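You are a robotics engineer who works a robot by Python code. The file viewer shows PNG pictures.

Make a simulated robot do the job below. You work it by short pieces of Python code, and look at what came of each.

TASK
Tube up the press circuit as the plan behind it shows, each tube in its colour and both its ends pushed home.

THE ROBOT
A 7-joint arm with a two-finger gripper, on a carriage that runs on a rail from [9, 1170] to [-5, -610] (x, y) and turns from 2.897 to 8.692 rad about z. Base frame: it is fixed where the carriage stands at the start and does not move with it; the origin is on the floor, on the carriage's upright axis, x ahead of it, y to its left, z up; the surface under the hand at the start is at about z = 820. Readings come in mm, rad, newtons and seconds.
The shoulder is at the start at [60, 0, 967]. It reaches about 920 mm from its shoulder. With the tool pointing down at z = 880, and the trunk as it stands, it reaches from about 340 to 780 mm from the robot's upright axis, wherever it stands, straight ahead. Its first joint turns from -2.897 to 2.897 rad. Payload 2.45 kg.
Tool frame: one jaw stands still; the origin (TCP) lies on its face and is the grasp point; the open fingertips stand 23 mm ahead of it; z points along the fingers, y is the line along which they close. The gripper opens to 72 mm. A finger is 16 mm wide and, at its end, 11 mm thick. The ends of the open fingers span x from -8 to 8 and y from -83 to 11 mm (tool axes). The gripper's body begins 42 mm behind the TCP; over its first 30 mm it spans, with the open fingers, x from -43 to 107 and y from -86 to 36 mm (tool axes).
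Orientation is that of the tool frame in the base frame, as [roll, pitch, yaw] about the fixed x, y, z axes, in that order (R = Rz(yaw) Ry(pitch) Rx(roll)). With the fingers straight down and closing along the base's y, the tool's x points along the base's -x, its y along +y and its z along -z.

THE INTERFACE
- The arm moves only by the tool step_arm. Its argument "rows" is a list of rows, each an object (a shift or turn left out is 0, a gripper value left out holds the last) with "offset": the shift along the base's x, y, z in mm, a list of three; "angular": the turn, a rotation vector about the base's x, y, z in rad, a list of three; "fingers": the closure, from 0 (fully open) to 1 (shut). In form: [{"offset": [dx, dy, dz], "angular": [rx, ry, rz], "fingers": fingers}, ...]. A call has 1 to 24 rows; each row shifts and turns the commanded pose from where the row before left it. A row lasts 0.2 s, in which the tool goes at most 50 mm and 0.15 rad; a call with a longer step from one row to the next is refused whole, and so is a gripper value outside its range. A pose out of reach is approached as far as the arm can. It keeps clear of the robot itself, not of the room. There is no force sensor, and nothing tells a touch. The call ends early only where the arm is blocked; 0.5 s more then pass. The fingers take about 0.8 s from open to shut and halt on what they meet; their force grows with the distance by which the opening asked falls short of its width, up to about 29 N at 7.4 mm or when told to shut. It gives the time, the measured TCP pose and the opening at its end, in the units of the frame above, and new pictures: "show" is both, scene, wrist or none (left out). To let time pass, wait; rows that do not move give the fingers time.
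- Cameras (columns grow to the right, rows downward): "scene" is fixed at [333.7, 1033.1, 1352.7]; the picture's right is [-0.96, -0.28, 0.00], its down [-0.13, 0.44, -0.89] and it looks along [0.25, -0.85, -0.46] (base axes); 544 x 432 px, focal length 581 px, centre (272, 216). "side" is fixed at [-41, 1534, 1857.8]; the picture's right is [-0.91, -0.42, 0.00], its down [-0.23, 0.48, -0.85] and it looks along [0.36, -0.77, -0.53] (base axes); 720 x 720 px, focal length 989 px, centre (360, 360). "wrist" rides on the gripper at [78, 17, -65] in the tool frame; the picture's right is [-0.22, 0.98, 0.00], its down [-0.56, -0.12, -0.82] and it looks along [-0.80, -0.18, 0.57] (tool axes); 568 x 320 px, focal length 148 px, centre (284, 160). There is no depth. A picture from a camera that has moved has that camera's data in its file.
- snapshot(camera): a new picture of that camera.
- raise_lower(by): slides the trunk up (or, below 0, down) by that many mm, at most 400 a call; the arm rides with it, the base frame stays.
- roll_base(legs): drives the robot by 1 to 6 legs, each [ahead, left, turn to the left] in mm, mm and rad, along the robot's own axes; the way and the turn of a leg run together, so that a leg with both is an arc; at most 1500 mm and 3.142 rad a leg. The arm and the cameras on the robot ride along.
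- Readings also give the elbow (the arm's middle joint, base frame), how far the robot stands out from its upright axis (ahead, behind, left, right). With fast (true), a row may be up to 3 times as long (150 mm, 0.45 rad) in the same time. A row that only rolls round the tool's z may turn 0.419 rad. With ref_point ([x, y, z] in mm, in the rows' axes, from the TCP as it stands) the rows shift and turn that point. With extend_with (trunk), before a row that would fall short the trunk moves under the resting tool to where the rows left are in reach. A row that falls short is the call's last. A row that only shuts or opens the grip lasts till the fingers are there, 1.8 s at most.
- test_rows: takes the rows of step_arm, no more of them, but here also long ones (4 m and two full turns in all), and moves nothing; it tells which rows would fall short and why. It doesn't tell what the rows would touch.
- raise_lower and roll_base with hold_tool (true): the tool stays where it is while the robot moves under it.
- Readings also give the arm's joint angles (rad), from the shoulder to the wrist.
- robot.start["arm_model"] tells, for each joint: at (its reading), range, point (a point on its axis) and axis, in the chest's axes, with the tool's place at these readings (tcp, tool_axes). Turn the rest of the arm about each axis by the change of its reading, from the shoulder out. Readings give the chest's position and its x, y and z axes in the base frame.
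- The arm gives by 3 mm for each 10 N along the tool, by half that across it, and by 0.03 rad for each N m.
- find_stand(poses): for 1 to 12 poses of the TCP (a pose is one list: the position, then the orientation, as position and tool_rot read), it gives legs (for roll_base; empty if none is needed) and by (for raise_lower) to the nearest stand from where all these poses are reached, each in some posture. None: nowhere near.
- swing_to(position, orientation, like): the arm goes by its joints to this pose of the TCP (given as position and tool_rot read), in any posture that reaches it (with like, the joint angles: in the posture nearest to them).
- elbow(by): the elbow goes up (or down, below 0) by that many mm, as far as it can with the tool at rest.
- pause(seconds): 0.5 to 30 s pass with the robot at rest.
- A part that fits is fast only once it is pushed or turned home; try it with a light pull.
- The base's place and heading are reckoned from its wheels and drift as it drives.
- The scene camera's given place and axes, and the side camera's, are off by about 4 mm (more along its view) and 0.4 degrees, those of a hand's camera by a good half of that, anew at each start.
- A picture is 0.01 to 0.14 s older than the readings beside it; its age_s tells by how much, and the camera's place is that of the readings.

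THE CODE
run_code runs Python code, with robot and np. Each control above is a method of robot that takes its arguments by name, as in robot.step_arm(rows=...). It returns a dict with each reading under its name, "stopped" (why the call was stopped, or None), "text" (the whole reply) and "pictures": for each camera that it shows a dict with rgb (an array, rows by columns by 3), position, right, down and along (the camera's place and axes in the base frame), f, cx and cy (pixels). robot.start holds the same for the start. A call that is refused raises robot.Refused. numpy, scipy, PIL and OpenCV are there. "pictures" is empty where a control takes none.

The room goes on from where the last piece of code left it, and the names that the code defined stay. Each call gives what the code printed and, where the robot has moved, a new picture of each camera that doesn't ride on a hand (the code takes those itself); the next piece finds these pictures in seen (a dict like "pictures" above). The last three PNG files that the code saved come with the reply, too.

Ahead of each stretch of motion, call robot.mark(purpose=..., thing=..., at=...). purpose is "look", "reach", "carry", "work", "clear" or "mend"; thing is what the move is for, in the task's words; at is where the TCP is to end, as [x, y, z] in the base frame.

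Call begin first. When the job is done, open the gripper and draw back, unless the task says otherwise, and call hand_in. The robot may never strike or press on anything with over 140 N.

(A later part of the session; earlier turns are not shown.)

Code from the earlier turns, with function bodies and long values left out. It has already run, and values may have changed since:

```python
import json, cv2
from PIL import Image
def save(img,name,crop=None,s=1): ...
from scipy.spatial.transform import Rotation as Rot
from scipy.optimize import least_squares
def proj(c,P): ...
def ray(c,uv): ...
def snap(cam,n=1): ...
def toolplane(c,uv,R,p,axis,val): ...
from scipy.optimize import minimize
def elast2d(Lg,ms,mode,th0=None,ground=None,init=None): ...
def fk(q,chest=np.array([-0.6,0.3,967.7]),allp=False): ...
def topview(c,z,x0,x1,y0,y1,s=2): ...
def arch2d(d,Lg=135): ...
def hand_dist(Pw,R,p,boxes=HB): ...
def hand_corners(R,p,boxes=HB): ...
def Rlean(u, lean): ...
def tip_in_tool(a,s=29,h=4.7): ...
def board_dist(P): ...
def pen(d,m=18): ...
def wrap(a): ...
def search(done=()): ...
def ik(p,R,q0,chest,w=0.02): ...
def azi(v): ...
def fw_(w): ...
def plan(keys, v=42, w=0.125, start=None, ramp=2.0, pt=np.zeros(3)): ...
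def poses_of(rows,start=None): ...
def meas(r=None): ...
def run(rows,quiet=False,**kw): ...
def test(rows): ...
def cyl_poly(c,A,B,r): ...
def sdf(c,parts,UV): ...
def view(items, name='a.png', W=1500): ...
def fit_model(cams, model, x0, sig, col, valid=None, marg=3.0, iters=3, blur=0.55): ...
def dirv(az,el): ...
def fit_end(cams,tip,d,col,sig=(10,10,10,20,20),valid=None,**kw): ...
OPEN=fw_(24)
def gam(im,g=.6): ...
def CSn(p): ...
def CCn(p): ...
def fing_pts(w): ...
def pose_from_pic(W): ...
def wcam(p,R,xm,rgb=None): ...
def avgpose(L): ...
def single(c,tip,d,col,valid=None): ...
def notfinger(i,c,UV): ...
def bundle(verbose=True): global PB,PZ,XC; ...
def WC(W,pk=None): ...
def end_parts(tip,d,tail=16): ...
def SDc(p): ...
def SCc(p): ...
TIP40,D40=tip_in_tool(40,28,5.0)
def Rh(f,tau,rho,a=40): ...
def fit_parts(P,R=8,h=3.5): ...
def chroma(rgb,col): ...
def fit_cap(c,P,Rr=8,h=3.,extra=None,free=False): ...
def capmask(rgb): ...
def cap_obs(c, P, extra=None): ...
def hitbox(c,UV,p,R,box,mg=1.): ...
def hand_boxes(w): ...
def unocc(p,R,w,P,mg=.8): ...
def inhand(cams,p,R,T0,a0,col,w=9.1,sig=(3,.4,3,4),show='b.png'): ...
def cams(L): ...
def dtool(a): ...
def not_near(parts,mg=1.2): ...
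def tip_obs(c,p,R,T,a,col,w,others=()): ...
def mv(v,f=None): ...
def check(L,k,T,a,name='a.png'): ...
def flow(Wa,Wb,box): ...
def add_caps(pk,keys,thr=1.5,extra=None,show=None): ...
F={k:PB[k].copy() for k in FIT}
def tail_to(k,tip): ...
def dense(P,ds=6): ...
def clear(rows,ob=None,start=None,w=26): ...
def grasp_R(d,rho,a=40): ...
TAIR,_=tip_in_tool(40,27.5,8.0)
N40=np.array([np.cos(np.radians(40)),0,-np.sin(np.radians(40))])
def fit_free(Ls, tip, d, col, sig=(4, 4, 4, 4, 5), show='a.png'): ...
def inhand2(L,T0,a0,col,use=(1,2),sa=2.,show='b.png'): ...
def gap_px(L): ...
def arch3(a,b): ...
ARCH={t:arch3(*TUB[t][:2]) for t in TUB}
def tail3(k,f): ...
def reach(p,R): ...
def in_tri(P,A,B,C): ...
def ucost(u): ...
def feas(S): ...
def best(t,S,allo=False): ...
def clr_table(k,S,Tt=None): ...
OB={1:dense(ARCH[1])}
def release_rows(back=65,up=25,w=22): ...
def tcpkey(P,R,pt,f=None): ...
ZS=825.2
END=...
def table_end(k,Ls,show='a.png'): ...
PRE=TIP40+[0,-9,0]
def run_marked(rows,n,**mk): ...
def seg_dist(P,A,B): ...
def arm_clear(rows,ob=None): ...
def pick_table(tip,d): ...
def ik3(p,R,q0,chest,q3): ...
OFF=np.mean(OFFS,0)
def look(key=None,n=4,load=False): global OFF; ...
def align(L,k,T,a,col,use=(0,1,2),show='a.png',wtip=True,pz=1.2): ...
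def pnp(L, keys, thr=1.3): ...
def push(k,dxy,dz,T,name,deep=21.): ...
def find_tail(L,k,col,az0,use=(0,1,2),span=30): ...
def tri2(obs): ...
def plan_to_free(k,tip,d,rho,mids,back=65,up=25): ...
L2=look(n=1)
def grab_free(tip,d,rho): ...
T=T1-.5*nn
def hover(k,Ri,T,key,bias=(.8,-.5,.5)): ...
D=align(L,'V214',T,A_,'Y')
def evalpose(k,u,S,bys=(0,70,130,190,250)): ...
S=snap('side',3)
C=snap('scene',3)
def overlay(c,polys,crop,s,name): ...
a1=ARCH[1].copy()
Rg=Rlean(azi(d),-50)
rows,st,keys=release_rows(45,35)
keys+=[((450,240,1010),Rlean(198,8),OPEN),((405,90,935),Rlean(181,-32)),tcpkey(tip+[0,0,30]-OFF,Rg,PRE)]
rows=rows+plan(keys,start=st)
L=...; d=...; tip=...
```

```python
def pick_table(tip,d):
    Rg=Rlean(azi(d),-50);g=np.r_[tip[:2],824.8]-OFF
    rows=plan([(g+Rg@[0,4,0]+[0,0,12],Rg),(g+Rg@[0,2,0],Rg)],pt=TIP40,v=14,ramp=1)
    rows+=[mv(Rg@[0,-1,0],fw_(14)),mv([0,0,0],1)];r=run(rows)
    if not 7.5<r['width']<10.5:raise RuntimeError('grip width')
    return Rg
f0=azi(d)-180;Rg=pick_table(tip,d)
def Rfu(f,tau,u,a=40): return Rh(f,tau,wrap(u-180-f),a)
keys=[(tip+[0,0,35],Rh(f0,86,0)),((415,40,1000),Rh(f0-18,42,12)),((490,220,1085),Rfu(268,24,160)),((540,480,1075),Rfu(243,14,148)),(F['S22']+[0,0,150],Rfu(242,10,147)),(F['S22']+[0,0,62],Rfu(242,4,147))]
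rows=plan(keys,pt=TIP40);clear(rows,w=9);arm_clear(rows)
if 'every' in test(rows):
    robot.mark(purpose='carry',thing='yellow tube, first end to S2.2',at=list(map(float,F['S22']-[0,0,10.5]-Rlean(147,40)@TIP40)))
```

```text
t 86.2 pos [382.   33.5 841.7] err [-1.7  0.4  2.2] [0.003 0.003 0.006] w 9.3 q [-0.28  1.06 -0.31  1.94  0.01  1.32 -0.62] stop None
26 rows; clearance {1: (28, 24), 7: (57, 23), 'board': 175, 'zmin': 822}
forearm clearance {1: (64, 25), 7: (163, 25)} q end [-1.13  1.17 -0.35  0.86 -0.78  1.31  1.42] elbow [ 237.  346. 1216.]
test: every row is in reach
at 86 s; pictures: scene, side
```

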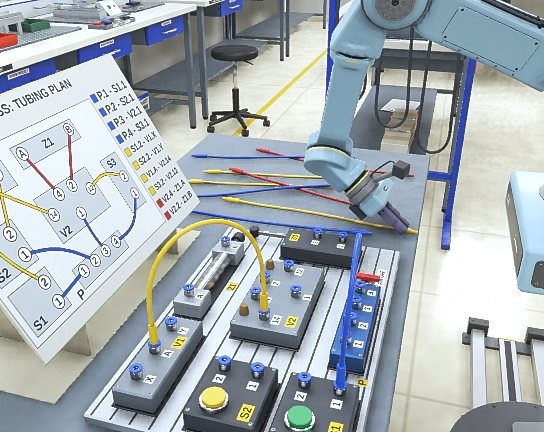

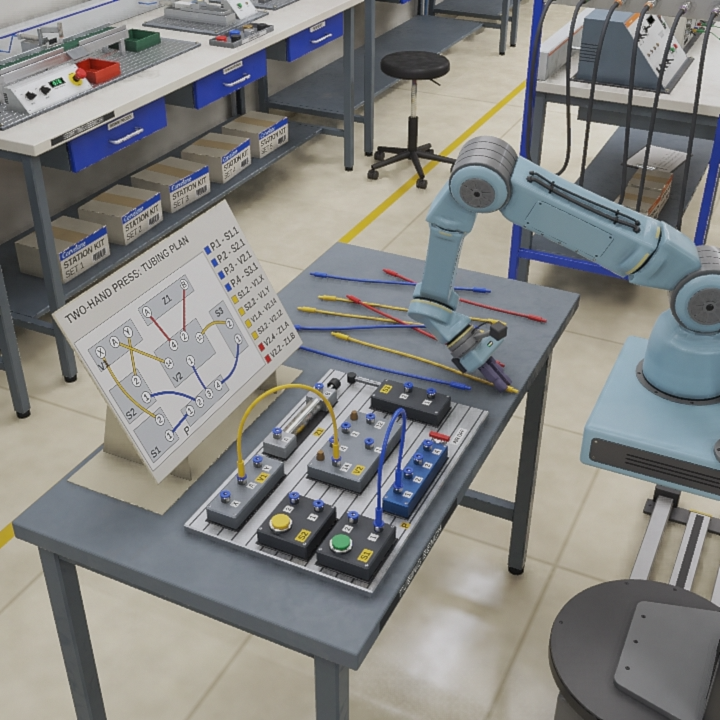

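```python
run(rows);L=look('w18');T=np.array([12.3,-4.65,42.8]);A_=40.4
T1,nn=inhand2(L,T,40,'Y');save(L['W']['rgb'],'w.png',s=2)
```

```text
t 89.4 pos [ 459.6  148.2 1118.1] err [-2.2  0.4  2.3] [ 0.001 -0.004  0.001] w 9.3 q [-1.02  0.15 -0.7   2.3   0.22  0.18  0.48] stop None
t 92.7 pos [533.8 531.5 979.9] err [-1.8 -1.1  1.5] [-0.002  0.002  0.003] w 9.3 q [-1.31  1.29 -0.92  0.87 -0.15  1.27  1.15] stop None
pic pose err [-0.7 -2.1  0.4] OFF [-0.9 -0.4  1.1]
wrist tip px [272.31  98.51] [ 0.24 -0.02] 0.5
wrist only: along, depth [ 0.25 -0.8 ] [11.84 -4.7  43.5 ]
cam 1 depth, angle, along [-2.2  -0.45 -0.  ] [0.55 3.88 0.48] 0.27
cam 2 depth, angle, along [-1.06 -0.34 -0.54] [0.27 2.24 0.31] 0.23
tile 0 origin (247, 93) scale 8.929 at (0, 0)
tile 1 origin (270, 429) scale 11.364 at (500, 0)
tile 2 origin (194, 275) scale 8.929 at (1000, 0)
at 94 s; pictures: scene, side, b.png, w.png
```

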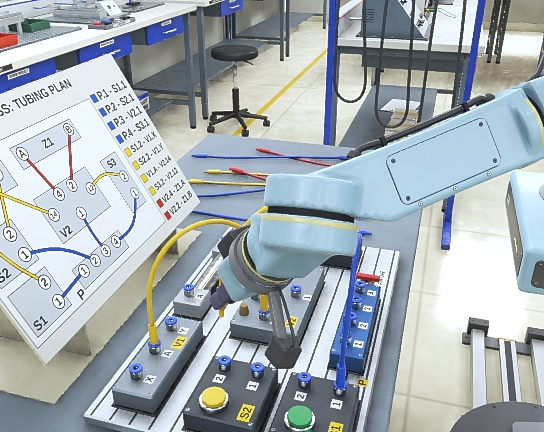

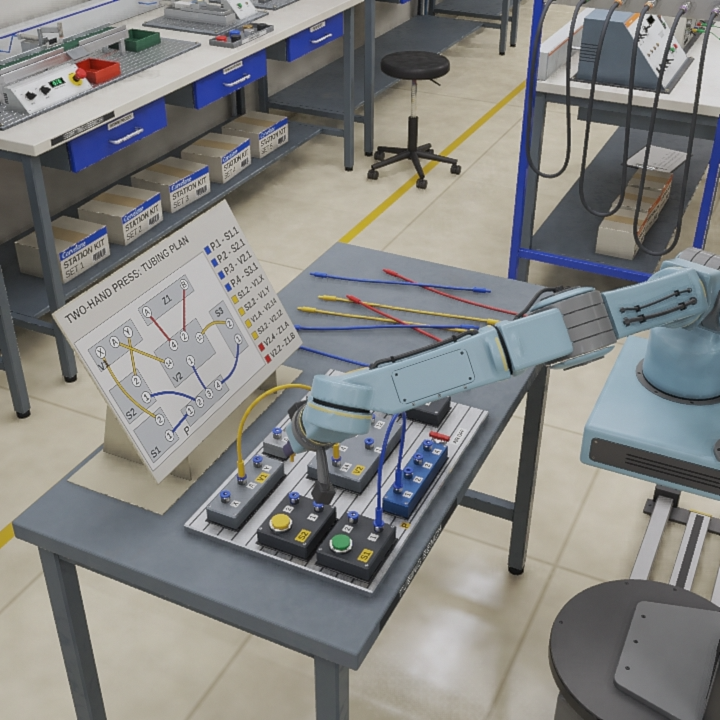

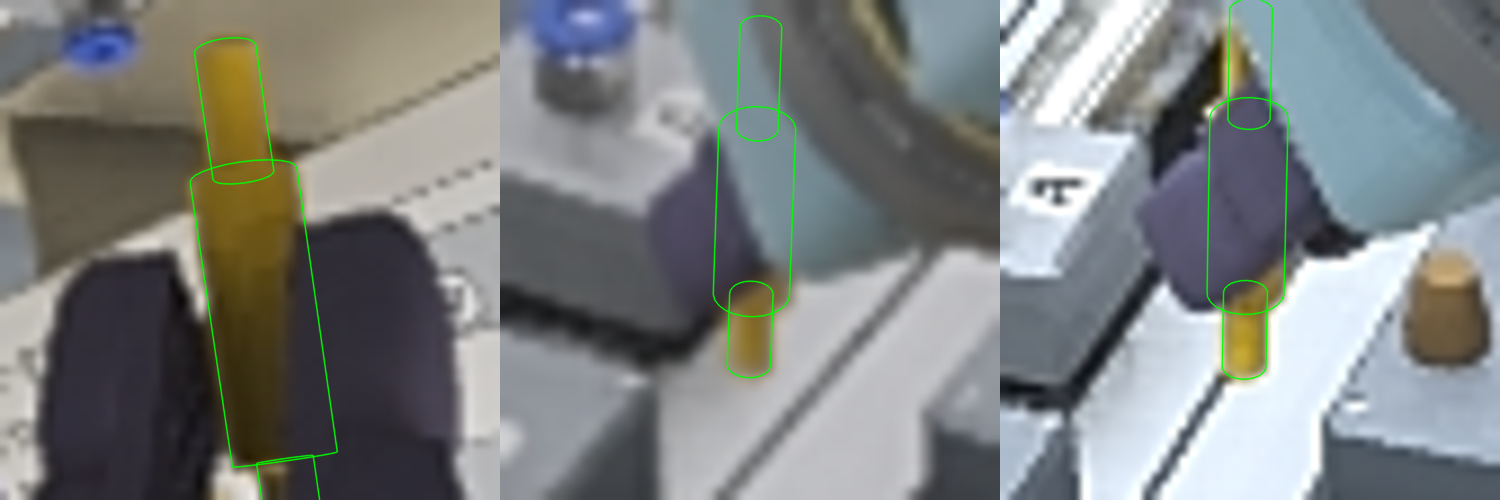

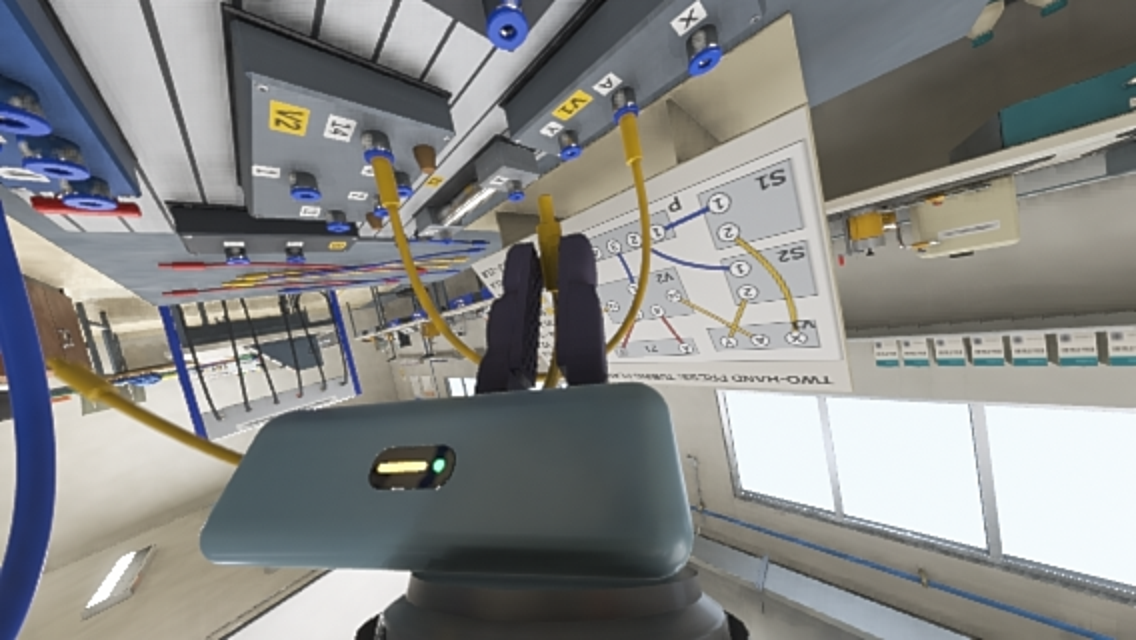

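```python
T=np.array([12.0,-4.7,43.0]);Ri=Rlean(147,A_)
rr=plan([(F['S22']+[0,0,13]-OFF,Ri)],pt=T,v=22,ramp=1)+[mv([0,0,-24])];arm_clear(rr);clear(rr,w=9)
c=cams(L)[0];dr=ray(c,(24,181));p,R=L['pose'];t_=p+R@T
for s_ in range(250,420,10):
    Q=c['position']+dr*s_
    if 280<np.linalg.norm((Q-t_)[:2])<315:print(Q.round(0),azi(Q-t_).round(0))
```

```text
forearm clearance {1: (10, 4), 7: (150, 4)} q end [-1.26  1.45 -0.92  0.72 -0.15  1.34  1.16] elbow [ 212.  377. 1120.]
5 rows; clearance {1: (27, 4), 7: (74, 2), 'board': 159, 'zmin': 879}
[381. 286. 955.] 234.0
[378. 276. 954.] 235.0
[376. 266. 953.] 236.0
at 94 s; pictures: none, as the robot has not moved
```

```python
L=hover('S22',Ri,T,'w19',bias=(.8,-.8,0))
D=align(L,'S22',T,A_,'Y');x=pnp(L,['S22','S21','V1X','V1Y','V21','ZA'])
p,R=L['pose'];print('by pnp',(F['S22']-(p+x[:3]+Rot.from_rotvec(x[3:]).as_matrix()@R@T)).round(2))
```

```text
t 96.9 pos [534.7 537.5 928.7] err [ 0.1 -0.1  0.7] [ 0.003 -0.001 -0.   ] w 9.3 q [-1.27  1.4  -0.91  0.74 -0.18  1.36  1.14] stop None
pic pose err [-0.3 -0.3  0.4] OFF [-0.8 -0.4  0.9]
cam 0 cap shift [-1.7  -0.36] 0.8 tip shift [ 0.11 -0.05] [0.05 0.11] 0.28
cam 1 cap shift [-0.21  0.25] 0.5 tip shift [0.2  2.18] [0.69 0.96] 1.32
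cam 2 cap shift [-0.04 -0.02] 1.2 tip shift [-1.76 -0.61] [0.35 0.32] 0.28
correction [-0.98 -1.3  -0.57] sd [0.52 0.6  0.47] res [-0.6 -0.2  2.4  1.7 -0.6 -1. ] tip->hole [ -0.65  -2.34 -13.16]
tile 0 origin (241, 64) scale 8.333 at (0, 0)
tile 1 origin (274, 471) scale 12.5 at (500, 0)
tile 2 origin (198, 329) scale 9.615 at (1000, 0)
pnp ['S22', 'S21', 'V1X', 'V1Y', 'V21'] hand shift [1.17 1.16 0.78] [ 0.0001 -0.0021  0.0005] sd [0.23 0.29 0.21] res [-0.2 -0.3  0.1  0.1  0.2  0.1 -0.1  0.3  0.  -0.1]
by pnp [ -0.93  -2.21 -13.4 ]
at 98 s; pictures: scene, side, a.png
```

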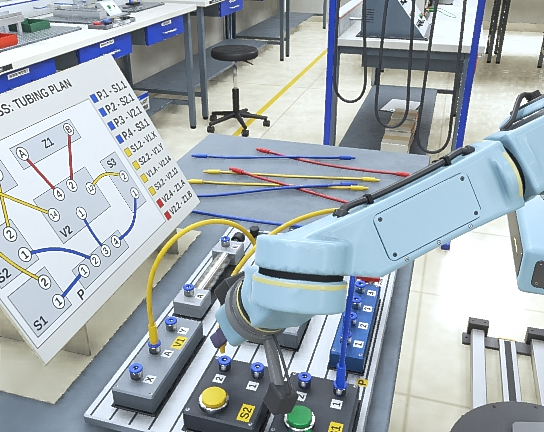

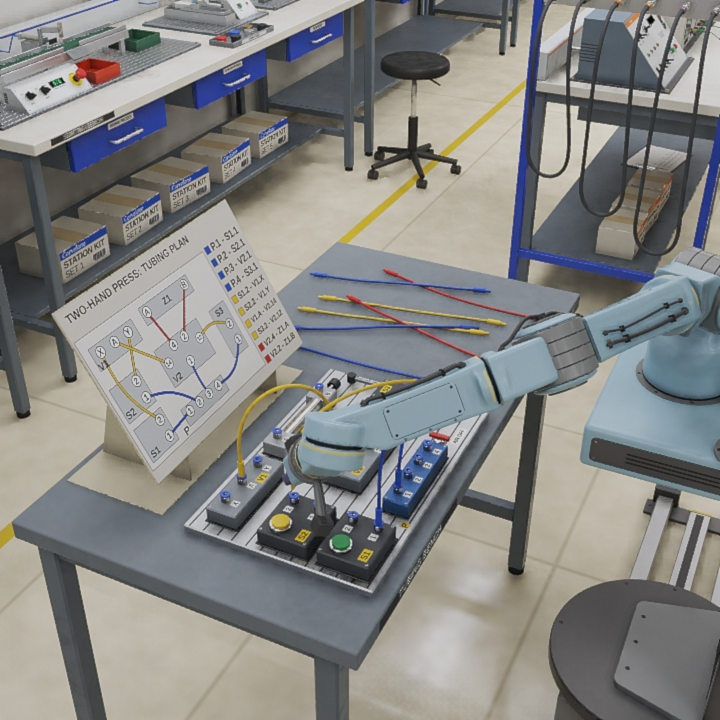

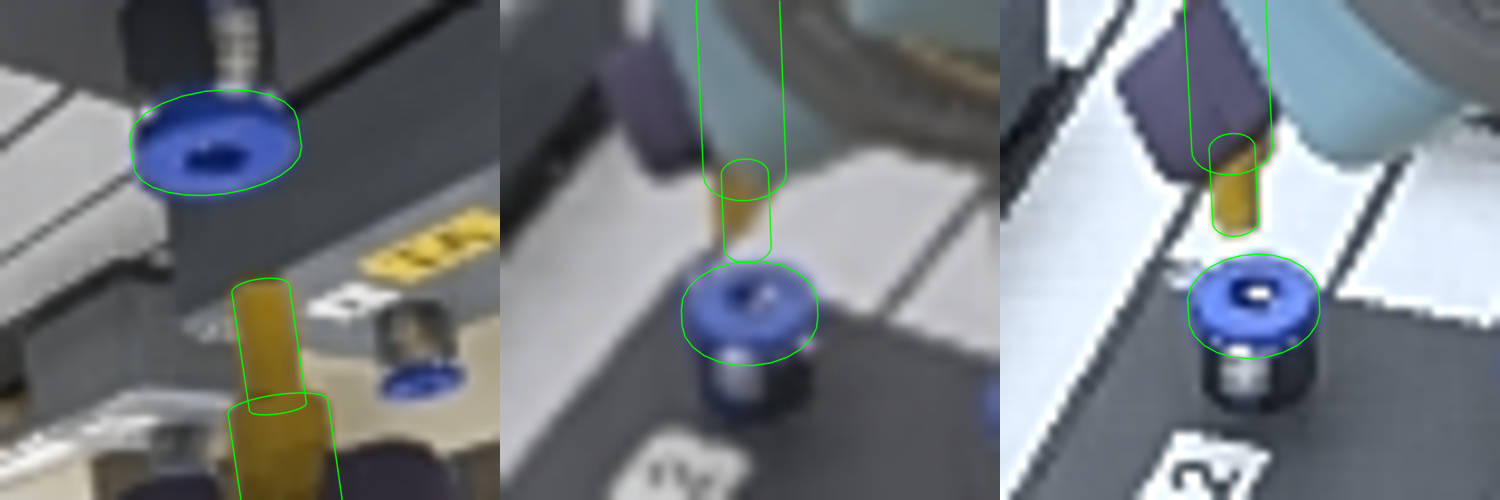

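```python
push('S22',[-1.0,-2.2],13.3,T,'yellow tube into S2.2')
L=look(load=True);save(L['W']['rgb'],'w.png',s=2)
```

```text
t 99.4 pos [532.9 535.  911.1] err [-0.7 -0.4  3.4] [ 0.002 -0.005  0.001] w 9.3 q [-1.28  1.42 -0.9   0.76 -0.17  1.32  1.17] stop None
depth after 7 mm: 4.7
pressed: depth 11.2 give 9.8 None
t 101.6 pos [533.3 535.  904.7] err [-0.3 -0.4 -2.4] [0.001 0.001 0.004] w 8.9 q [-1.27  1.43 -0.9   0.76 -0.17  1.31  1.18] stop None
pulled: depth 11.1 collar moved px (array([0.19, 0.1 ]), 0.976) sleeve moved px (array([ 0.24, -0.05]), 0.992)
pic pose err [-0.  -0.  -2.7] OFF [-0.8 -0.4  0.9]
at 103 s; pictures: scene, side, b.png, w.png
```

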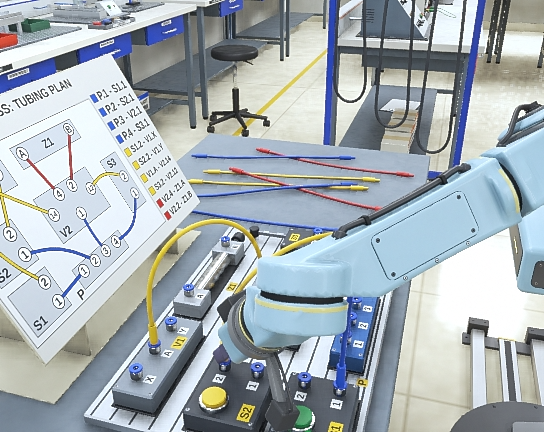

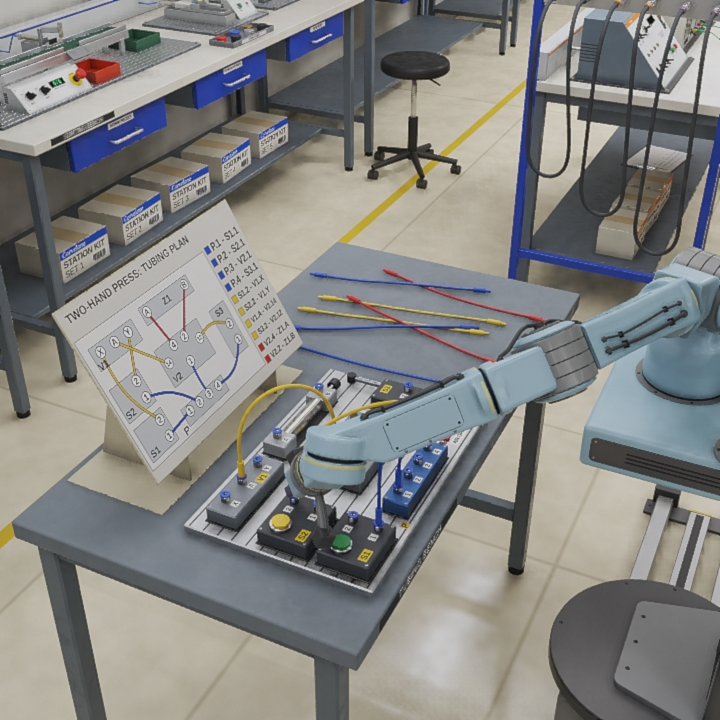

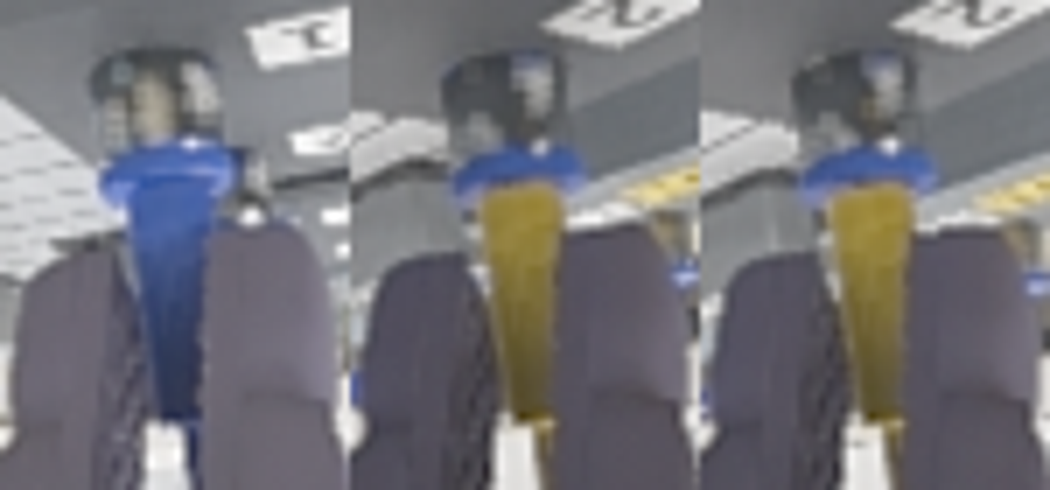

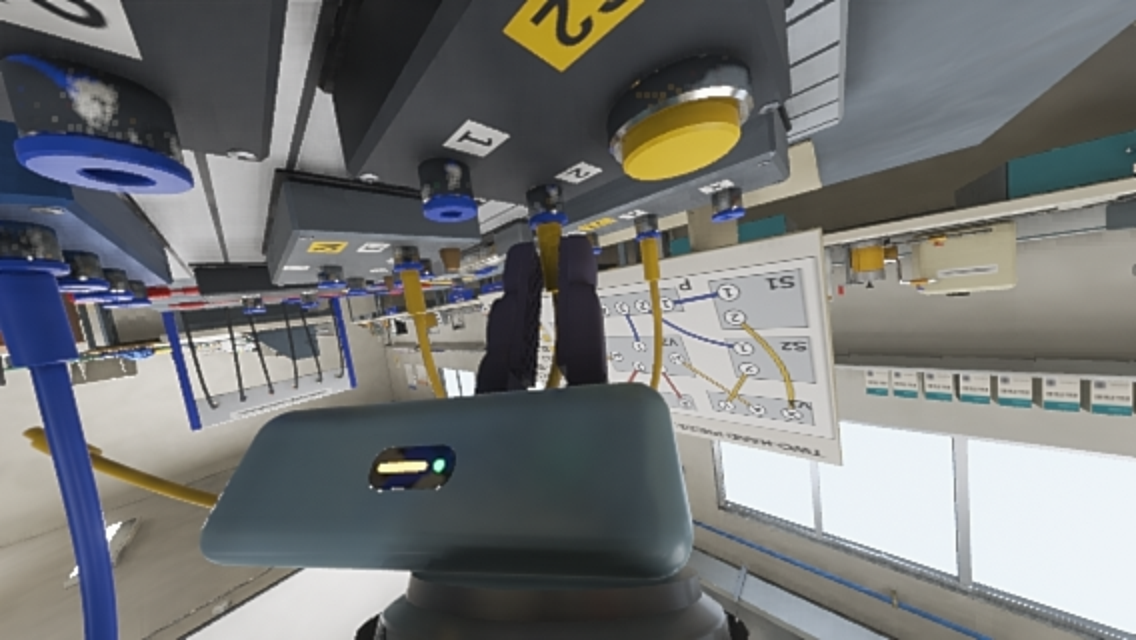

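```python
def end_from_ray(c,uv,k,r=300):
    dr=ray(c,uv);ss=np.arange(150,520,1.);Q=c['position']+np.outer(ss,dr);i=np.argmin(abs(np.linalg.norm((Q-F[k])[:,:2],axis=1)-r));print('ray end',Q[i].round(0),azi(Q[i]-F[k]).round(1));return Q[i],dirv(azi(Q[i]-F[k]),-27+(Q[i][2]-933)*.2)
tip,d=end_from_ray(cams(L)[0],(14,216),'S22')
def arch_free(B,tau,Lg=165,L0=334):
    # planar tube from a sleeve top (0,0) pointing up to a held sleeve's rear B, whose tip points tau deg out from straight down
    n=20;l=L0/n;the=-np.pi/2+np.radians(tau);k=Lg**3/np.r_[l/2,[l]*(n-1),l/2]
    P=lambda v:np.c_[np.r_[0,np.cumsum(l*np.cos(v))],np.r_[0,np.cumsum(l*np.sin(v))]]
    E=lambda v:(0.5*np.sum(k*np.diff(np.r_[np.pi/2,v,the])**2)+l*P(v)[:,1].sum()+300*np.sum((P(v)[-1]-B)**2))/1e4
    return P(minimize(E,np.linspace(np.pi/2,the,n+2)[1:-1]).x)
def held_tube(k,tipP,dd):
    A=F[k]+[0,0,27.5];Bw=tipP-38*dd;g=(Bw-A)*[1,1,0];r=np.linalg.norm(g);g/=r
    p=arch_free(np.array([r,Bw[2]-A[2]]),np.degrees(np.arctan2(dd@g,-dd[2])));return dense(A+np.outer(p[:,0],g)+np.outer(p[:,1],[0,0,1]),4)
def tube_clear(k,rows,pt,ob=None):
    ob=OB if ob is None else ob;o=[]
    for p,R in poses_of(rows)[::2]+poses_of(rows)[-1:]:
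        P=held_tube(k,p+R@pt,R@D40);o.append({t:int(np.linalg.norm(P[:,None]-Q[None],axis=2).min()-6) for t,Q in ob.items() if t!='tail'}|{'top':int(P[:,2].max())})
    for x in o:print('  ',x)
rho=-60
rows,ok=plan_to_free('S22',tip,d,rho,[((500,535,1085),Rlean(152,32)),((420,380,1085),Rlean(160,22))],back=35,up=45)
```

```text
ray end [368. 282. 936.] 233.1
19 rows; clearance {1: (11, 1), 7: (79, 3), 'tail': (9, 0), 'board': 175, 'zmin': 894}
forearm clearance {1: (11, 2), 7: (150, 0), 'tail': (102, 0)} q end [-1.6   1.08 -0.89  1.7  -0.33  1.48  0.09] elbow [  79.  372. 1261.]
test: every row is in reach
at 105 s; pictures: scene, side
```

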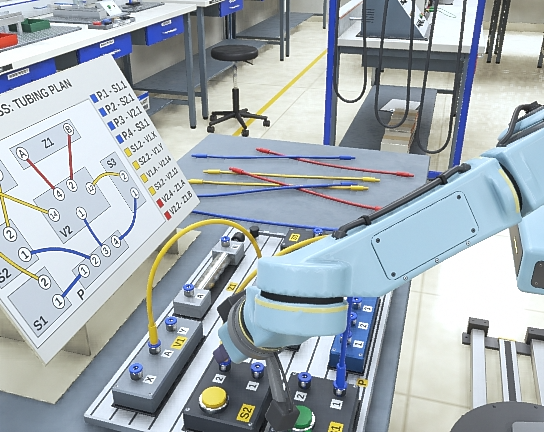

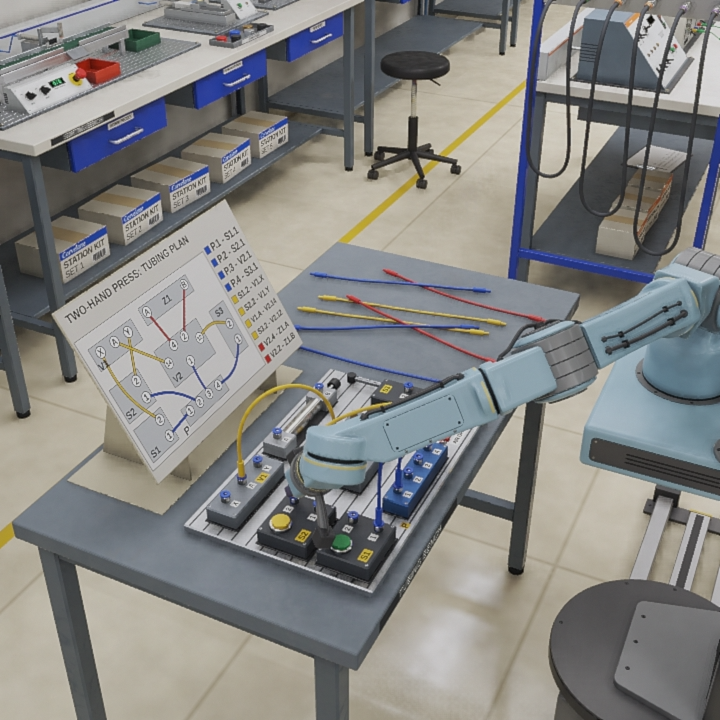

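```python
Rg=grasp_R(d,rho);rows,st,keys=release_rows(35,45)
keys+=[((500,535,1085),Rlean(152,32)),((420,390,1085),Rlean(160,22)),tcpkey(tip+Rg@(N40*50+[0,7,0])-OFF,Rg,TAIR,fw_(26))]
rows=rows+plan(keys,start=st);clear(rows[4:],start=poses_of(rows[:4])[-1])
robot.mark(purpose='clear',thing='yellow tube in S2.2',at=list(map(float,keys[1][0])))
run_marked(rows,7,purpose='reach',thing='free end of the yellow tube',at=list(map(float,tip-Rg@TAIR)))
L=look('w20',n=2);view([(c,tip-20*d,h,end_parts(tip,d)) for c,h in zip(cams(L),(45,25,25))])
```

```text
19 rows; clearance {1: (12, 1), 7: (79, 3), 'tail': (9, 0), 'board': 175, 'zmin': 894}
t 110.5 pos [333.9 339.2 973.3] err [-2.  -0.8  1.5] [-0.006  0.    -0.002] w 24.9 q [-1.52  0.96 -0.67  1.7  -0.53  1.52  0.28] stop None
pic pose err [-2.3 -0.5 -0.1] OFF [-0.9 -0.5  0.7]
tile 0 origin (234, 86) scale 5.556 at (0, 0)
tile 1 origin (428, 384) scale 10.0 at (500, 0)
tile 2 origin (365, 216) scale 10.0 at (1000, 0)
at 110 s; pictures: scene, side, a.png
```

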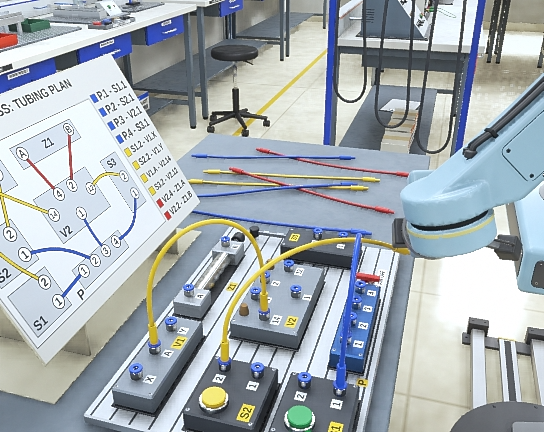

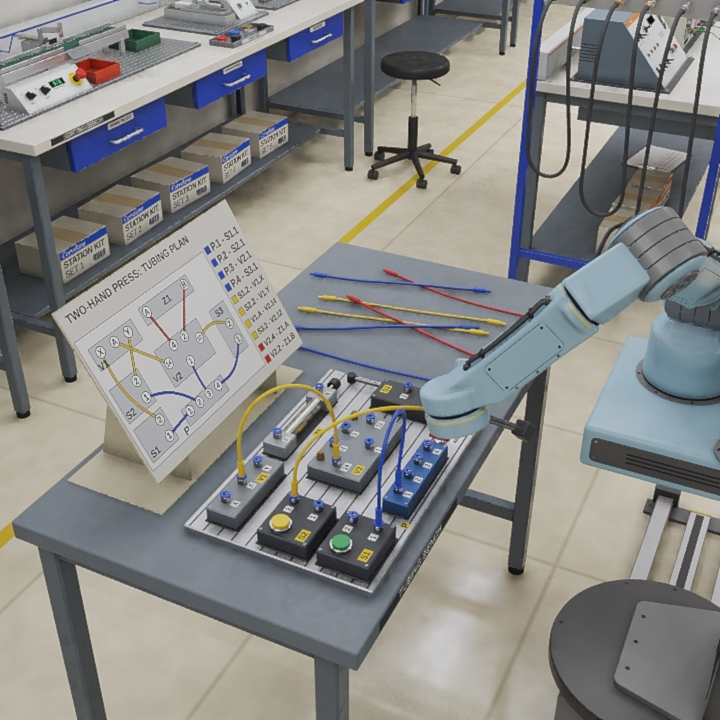

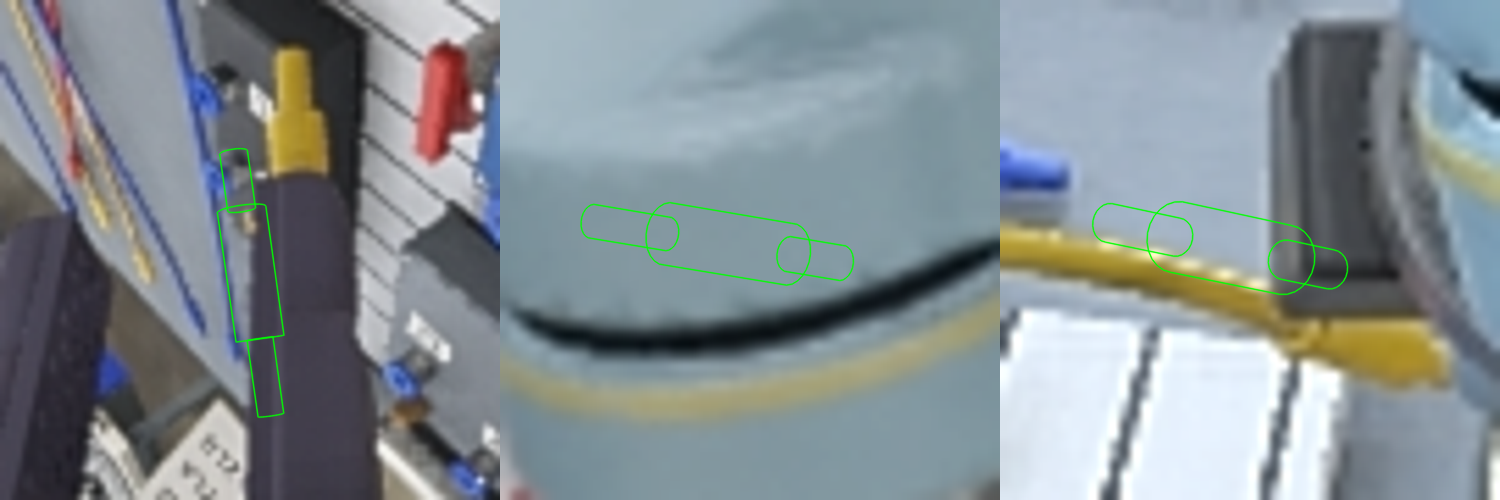

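```python
cs=cams(L)
def r_(x):
    t=x[:3];dd=dirv(azi(t-F['S22']),x[3]);return np.r_[proj(cs[0],t)[0]-(286.6,95),proj(cs[2],t-38*dd)[0]-(397,250.5),(x[3]+27)/3]
s=least_squares(r_,np.r_[tip,-27]);print(s.x,s.fun);tip=s.x[:3];d=dirv(azi(tip-F['S22']),s.x[3]);print(azi(d),np.linalg.norm((tip-F['S22'])[:2]))
tip,d=fit_free([(L,0),(L,2)],tip,d,'Y',sig=(4,4,4,2,3))
OB['tail']=tail_to('S22',tip);print('tail to arch 1',np.linalg.norm(OB['tail'][:,None]-OB[1][None],axis=2).min()-6, 'hand to tail',hand_dist(OB['tail'],*L['pose'][::-1],hand_boxes(25)).min()-3)
```

```text
[344.31425116 290.02760961 925.80309765 -26.44033373] [ 0.10153023 -0.03405922 -0.02024402 -0.15495164  0.18655542]
228.79953180243368 308.6253331774804
end [347.7 287.6 924.3 229.6 -30. ] sd [0.94 0.79 0.64 1.73 0.75] rms 0.3
tile 0 origin (255, 83) scale 10.606 at (0, 0)
tile 1 origin (383, 231) scale 17.5 at (700, 0)
tail to arch 1 35.909559235215895 hand to tail 28.569249363735246
at 110 s; pictures: a.png
```

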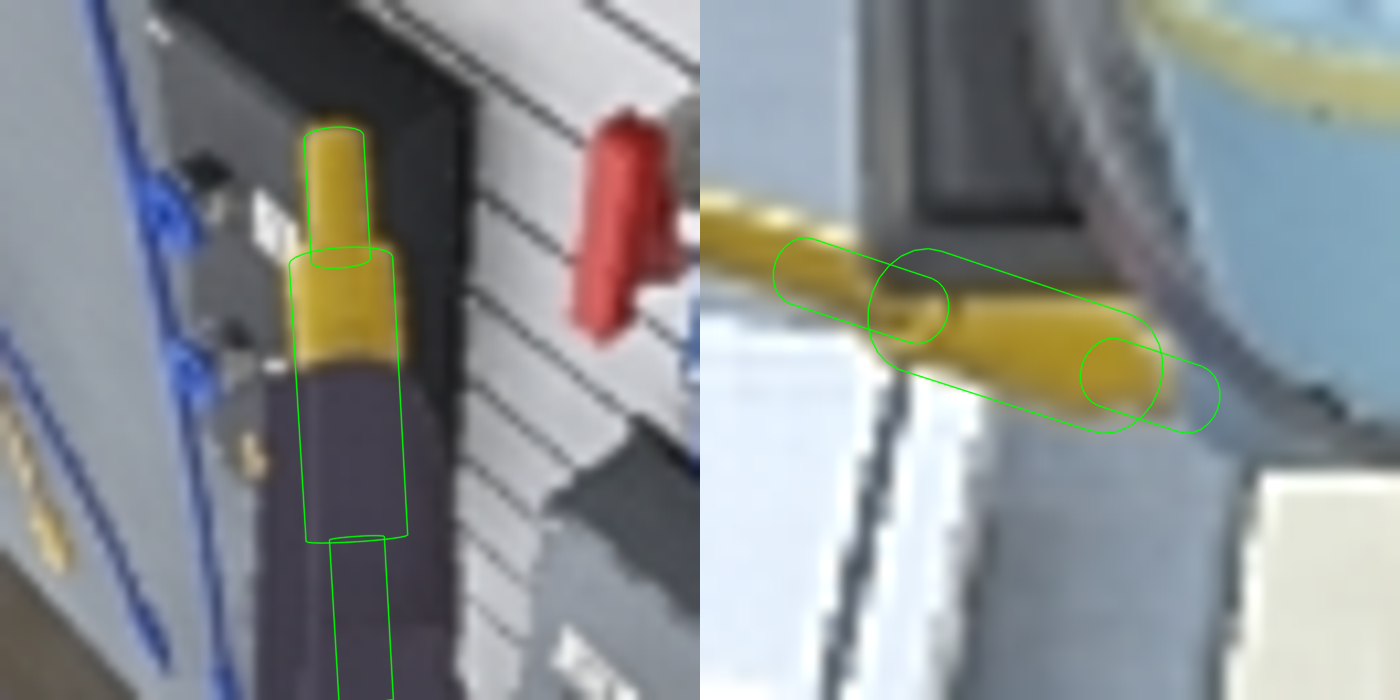

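```python
tip=(tip+s.x[:3])/2;d=dirv(229,-28.5);Rg=grasp_R(d,rho)
rows=plan([(tip+Rg@(N40*20+[0,7,0])-OFF,Rg)],pt=TAIR,v=16,ramp=1);clear(rows);run(rows)
L2=look('w21',n=2);tip,d=fit_free([(L,0),(L2,0),(L2,2)],tip,d,'Y',sig=(4,4,4,2,3))
```

```text
3 rows; clearance {1: (23, 2), 7: (153, 2), 'tail': (15, 2), 'board': 352, 'zmin': 924}
t 111.5 pos [341.8 334.  949.5] err [-0.2 -2.3  0.8] [-0.002 -0.001 -0.002] w 24.9 q [-1.48  1.   -0.66  1.7  -0.46  1.48  0.34] stop None
pic pose err [-1.4 -1.3  0.5] OFF [-1.  -0.8  0.7]
Traceback (most recent call last):
  File "code66", line 3, in <module>
    L2=look('w21',n=2);tip,d=fit_free([(L,0),(L2,0),(L2,2)],tip,d,'Y',sig=(4,4,4,2,3))
                             ~~~~~~~~^^^^^^^^^^^^^^^^^^^^^^^^^^^^^^^^^^^^^^^^^^^^^^^^^
  File "code33", line 4, in fit_free
    tip,d=fit_end(cc,tip,d,col,sig=sig,valid=lambda i,c,UV:ocs[i](i,c,UV))
          ~~~~~~~^^^^^^^^^^^^^^^^^^^^^^^^^^^^^^^^^^^^^^^^^^^^^^^^^^^^^^^^^
  File "code11", line 100, in fit_end
    x,sd_,rms=fit_model(cams,lambda x,i:end_parts(x[:3],dirv(x[3],x[4])),np.r_[tip,azi(d),np.degrees(np.arcsin(d[2]))],sig,col,valid,**kw)
              ~~~~~~~~~^^^^^^^^^^^^^^^^^^^^^^^^^^^^^^^^^^^^^^^^^^^^^^^^^^^^^^^^^^^^^^^^^^^^^^^^^^^^^^^^^^^^^^^^^^^^^^^^^^^^^^^^^^^^^^^^^^^
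  File "code11", line 91, in fit_model
    fg=np.percentile(m,85);bg=np.percentile(m,30)
IndexError: index -1 is out of bounds for axis 0 with size 0
at 111 s; pictures: scene, side
```

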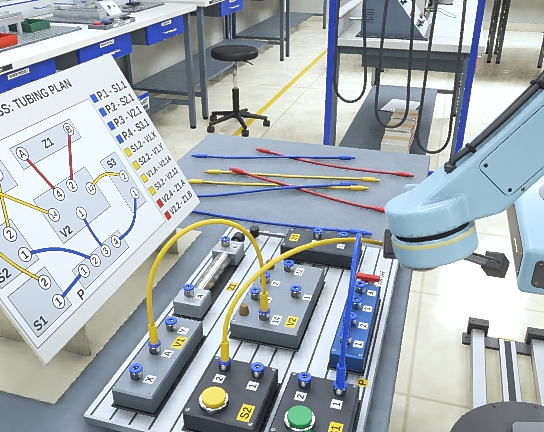

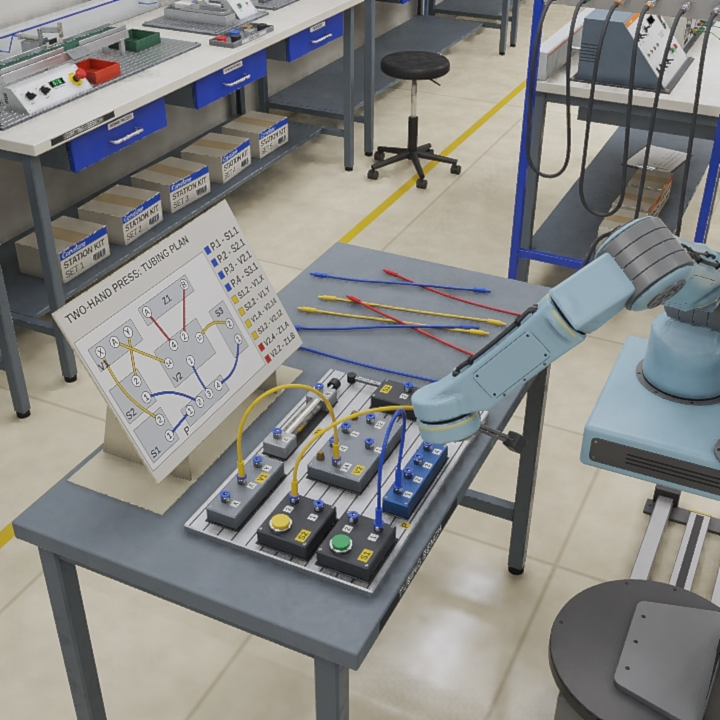

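```python
tip,d=fit_free([(L,0),(L2,0),(L,2)],tip,d,'Y',sig=(4,4,4,2,3))
Rg=grasp_R(d,rho);rows=plan([(tip-OFF+Rg@[0,2,0],Rg)],pt=TAIR,v=14,ramp=1);clear(rows)
```

```text
end [347.6 287.3 924.3 231.5 -29.7] sd [0.41 0.33 0.22 1.4  0.38] rms 0.32
tile 0 origin (255, 83) scale 7.576 at (0, 0)
tile 1 origin (239, 95) scale 7.576 at (500, 0)
tile 2 origin (383, 231) scale 12.5 at (1000, 0)
3 rows; clearance {1: (15, 2), 7: (141, 2), 'tail': (3, 2), 'board': 338, 'zmin': 919}
at 111 s; pictures: a.png
```

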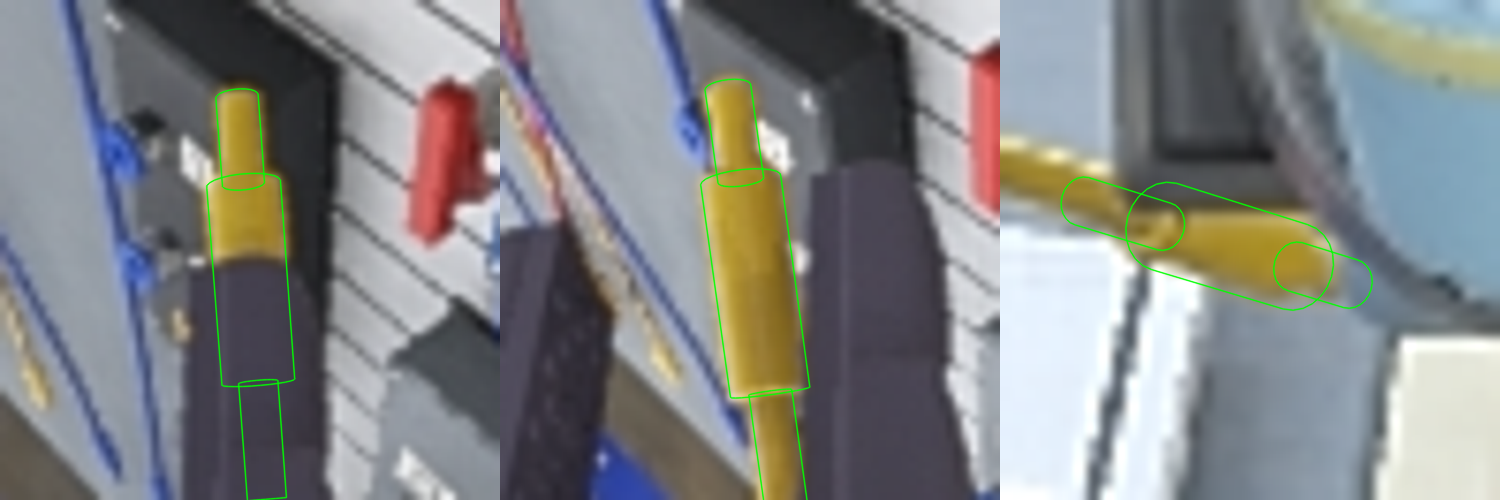

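```python
def grab_free(tip,d,rho,near=False):
    Rg=grasp_R(d,rho);g=tip-OFF+Rg@N40*-1.0
    rows=plan(([] if near else [(g+Rg@(N40*12+[0,5.5,0]),Rg)])+[(g+Rg@(N40*5+[0,4.5,0]),Rg),(g+Rg@[0,2,0],Rg)],pt=TAIR,v=14,ramp=1)
    rows+=[mv(Rg@[0,-1,0],fw_(14)),mv([0,0,0],1)];r=run(rows)
    if not 7.5<r['width']<10.5:raise RuntimeError('grip width')
    OB.pop('tail',None);return Rg
grab_free(tip,d,rho,near=True)
def pol(k,az,r,z): return np.r_[(F[k]+dirv(az,0)*r)[:2],z]
def Ro(az,tau,u): return Rfu(az-180,tau,u)
Ri=Rlean(285,40)
keys=[(pol('S22',246,250,1010),Ro(246,56,190)),(pol('S22',280,195,1025),Ro(280,38,230)),(pol('S22',312,150,990),Ro(312,16,268)),(F['V1Y']+[2,-6,58],Ri)]
rows=plan(keys,pt=TAIR);clear(rows,w=9);arm_clear(rows);tube_clear('S22',rows,TAIR);test(rows)
```

```text
t 112.9 pos [359.3 324.5 945.9] err [-0.3  1.2  1.9] [-0.    -0.002  0.004] w 9.2 q [-1.48  1.   -0.69  1.73 -0.44  1.37  0.34] stop None
21 rows; clearance {1: (-4, 2), 7: (39, 20), 'board': 54, 'zmin': 922}
forearm clearance {1: (17, 0), 7: (120, 20)} q end [-0.7   1.23 -0.59  0.82  0.87  1.56 -2.27] elbow [ 374.  238. 1196.]
   {1: 39, 7: 53, 'top': 1001}
   {1: 72, 7: 48, 'top': 1043}
   {1: 110, 7: 47, 'top': 1071}
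   {1: 134, 7: 49, 'top': 1083}
   {1: 136, 7: 51, 'top': 1091}
   {1: 136, 7: 52, 'top': 1096}
   {1: 136, 7: 56, 'top': 1096}
   {1: 136, 7: 58, 'top': 1094}
   {1: 134, 7: 54, 'top': 1089}
   {1: 131, 7: 36, 'top': 1077}
   {1: 131, 7: 29, 'top': 1070}
   {1: 131, 7: 29, 'top': 1070}
test: every row is in reach
at 113 s; pictures: scene, side
```

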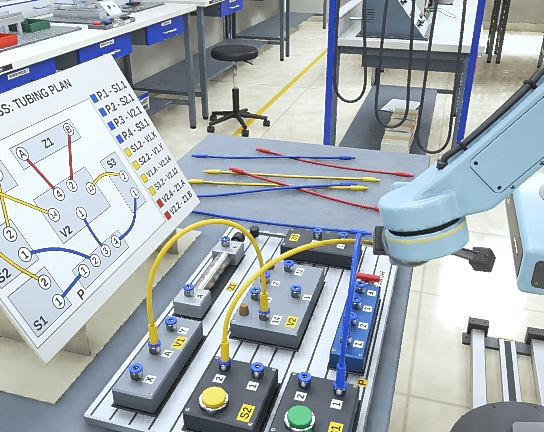

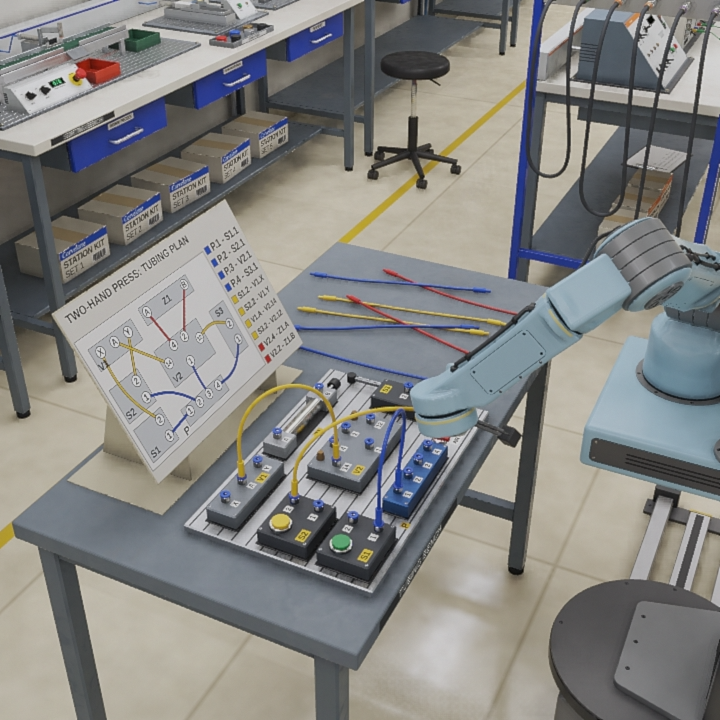

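```python
keys=[(pol('S22',234,296,972),Ro(234,56,188)),(pol('S22',254,245,1022),Ro(254,50,208)),(pol('S22',284,192,1022),Ro(284,34,238)),(pol('S22',314,148,985),Ro(314,14,272)),(F['V1Y']+[2,-6,58],Ri)]
rows=plan(keys,pt=TAIR);clear(rows,w=9);arm_clear(rows)
if 'every' in test(rows):
    robot.mark(purpose='carry',thing='yellow tube, second end to V1.Y',at=list(map(float,F['V1Y']-[0,0,10.5]-Ri@TAIR)))
    r=run(rows);L=look('w22');T1,nn=inhand2(L,TAIR,40,'Y');save(L['W']['rgb'],'w.png',s=2)
```

```text
21 rows; clearance {1: (15, 0), 7: (39, 20), 'board': 54, 'zmin': 922}
forearm clearance {1: (22, 0), 7: (120, 20)} q end [-0.7   1.23 -0.6   0.82  0.87  1.56 -2.27] elbow [ 374.  238. 1196.]
test: every row is in reach
t 117.5 pos [644.3 449.8 975.1] err [0.6 0.6 1.5] [-0.003 -0.002  0.002] w 8.7 q [-0.28  1.24  0.65  0.83 -0.24  1.16 -1.71] stop None
pic pose err [-1.1  0.7  0.7] OFF [-1.  -0.8  0.7]
wrist tip px [270.84  95.14] [-0.02 -1.74] 0.77
wrist only: along, depth [ 1.95 -0.78] [16.46 -4.4  40.92]
cam 1 depth, angle, along [ -6.42   8.45 -10.5 ] [0.65 1.93 0.55] 0.91
cam 2 depth, angle, along [ -8.09   6.87 -11.13] [0.52 1.36 0.39] 0.99
tile 0 origin (246, 90) scale 8.929 at (0, 0)
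tile 1 origin (233, 395) scale 11.364 at (500, 0)
tile 2 origin (138, 240) scale 8.929 at (1000, 0)
at 117 s; pictures: scene, side, b.png, w.png
```

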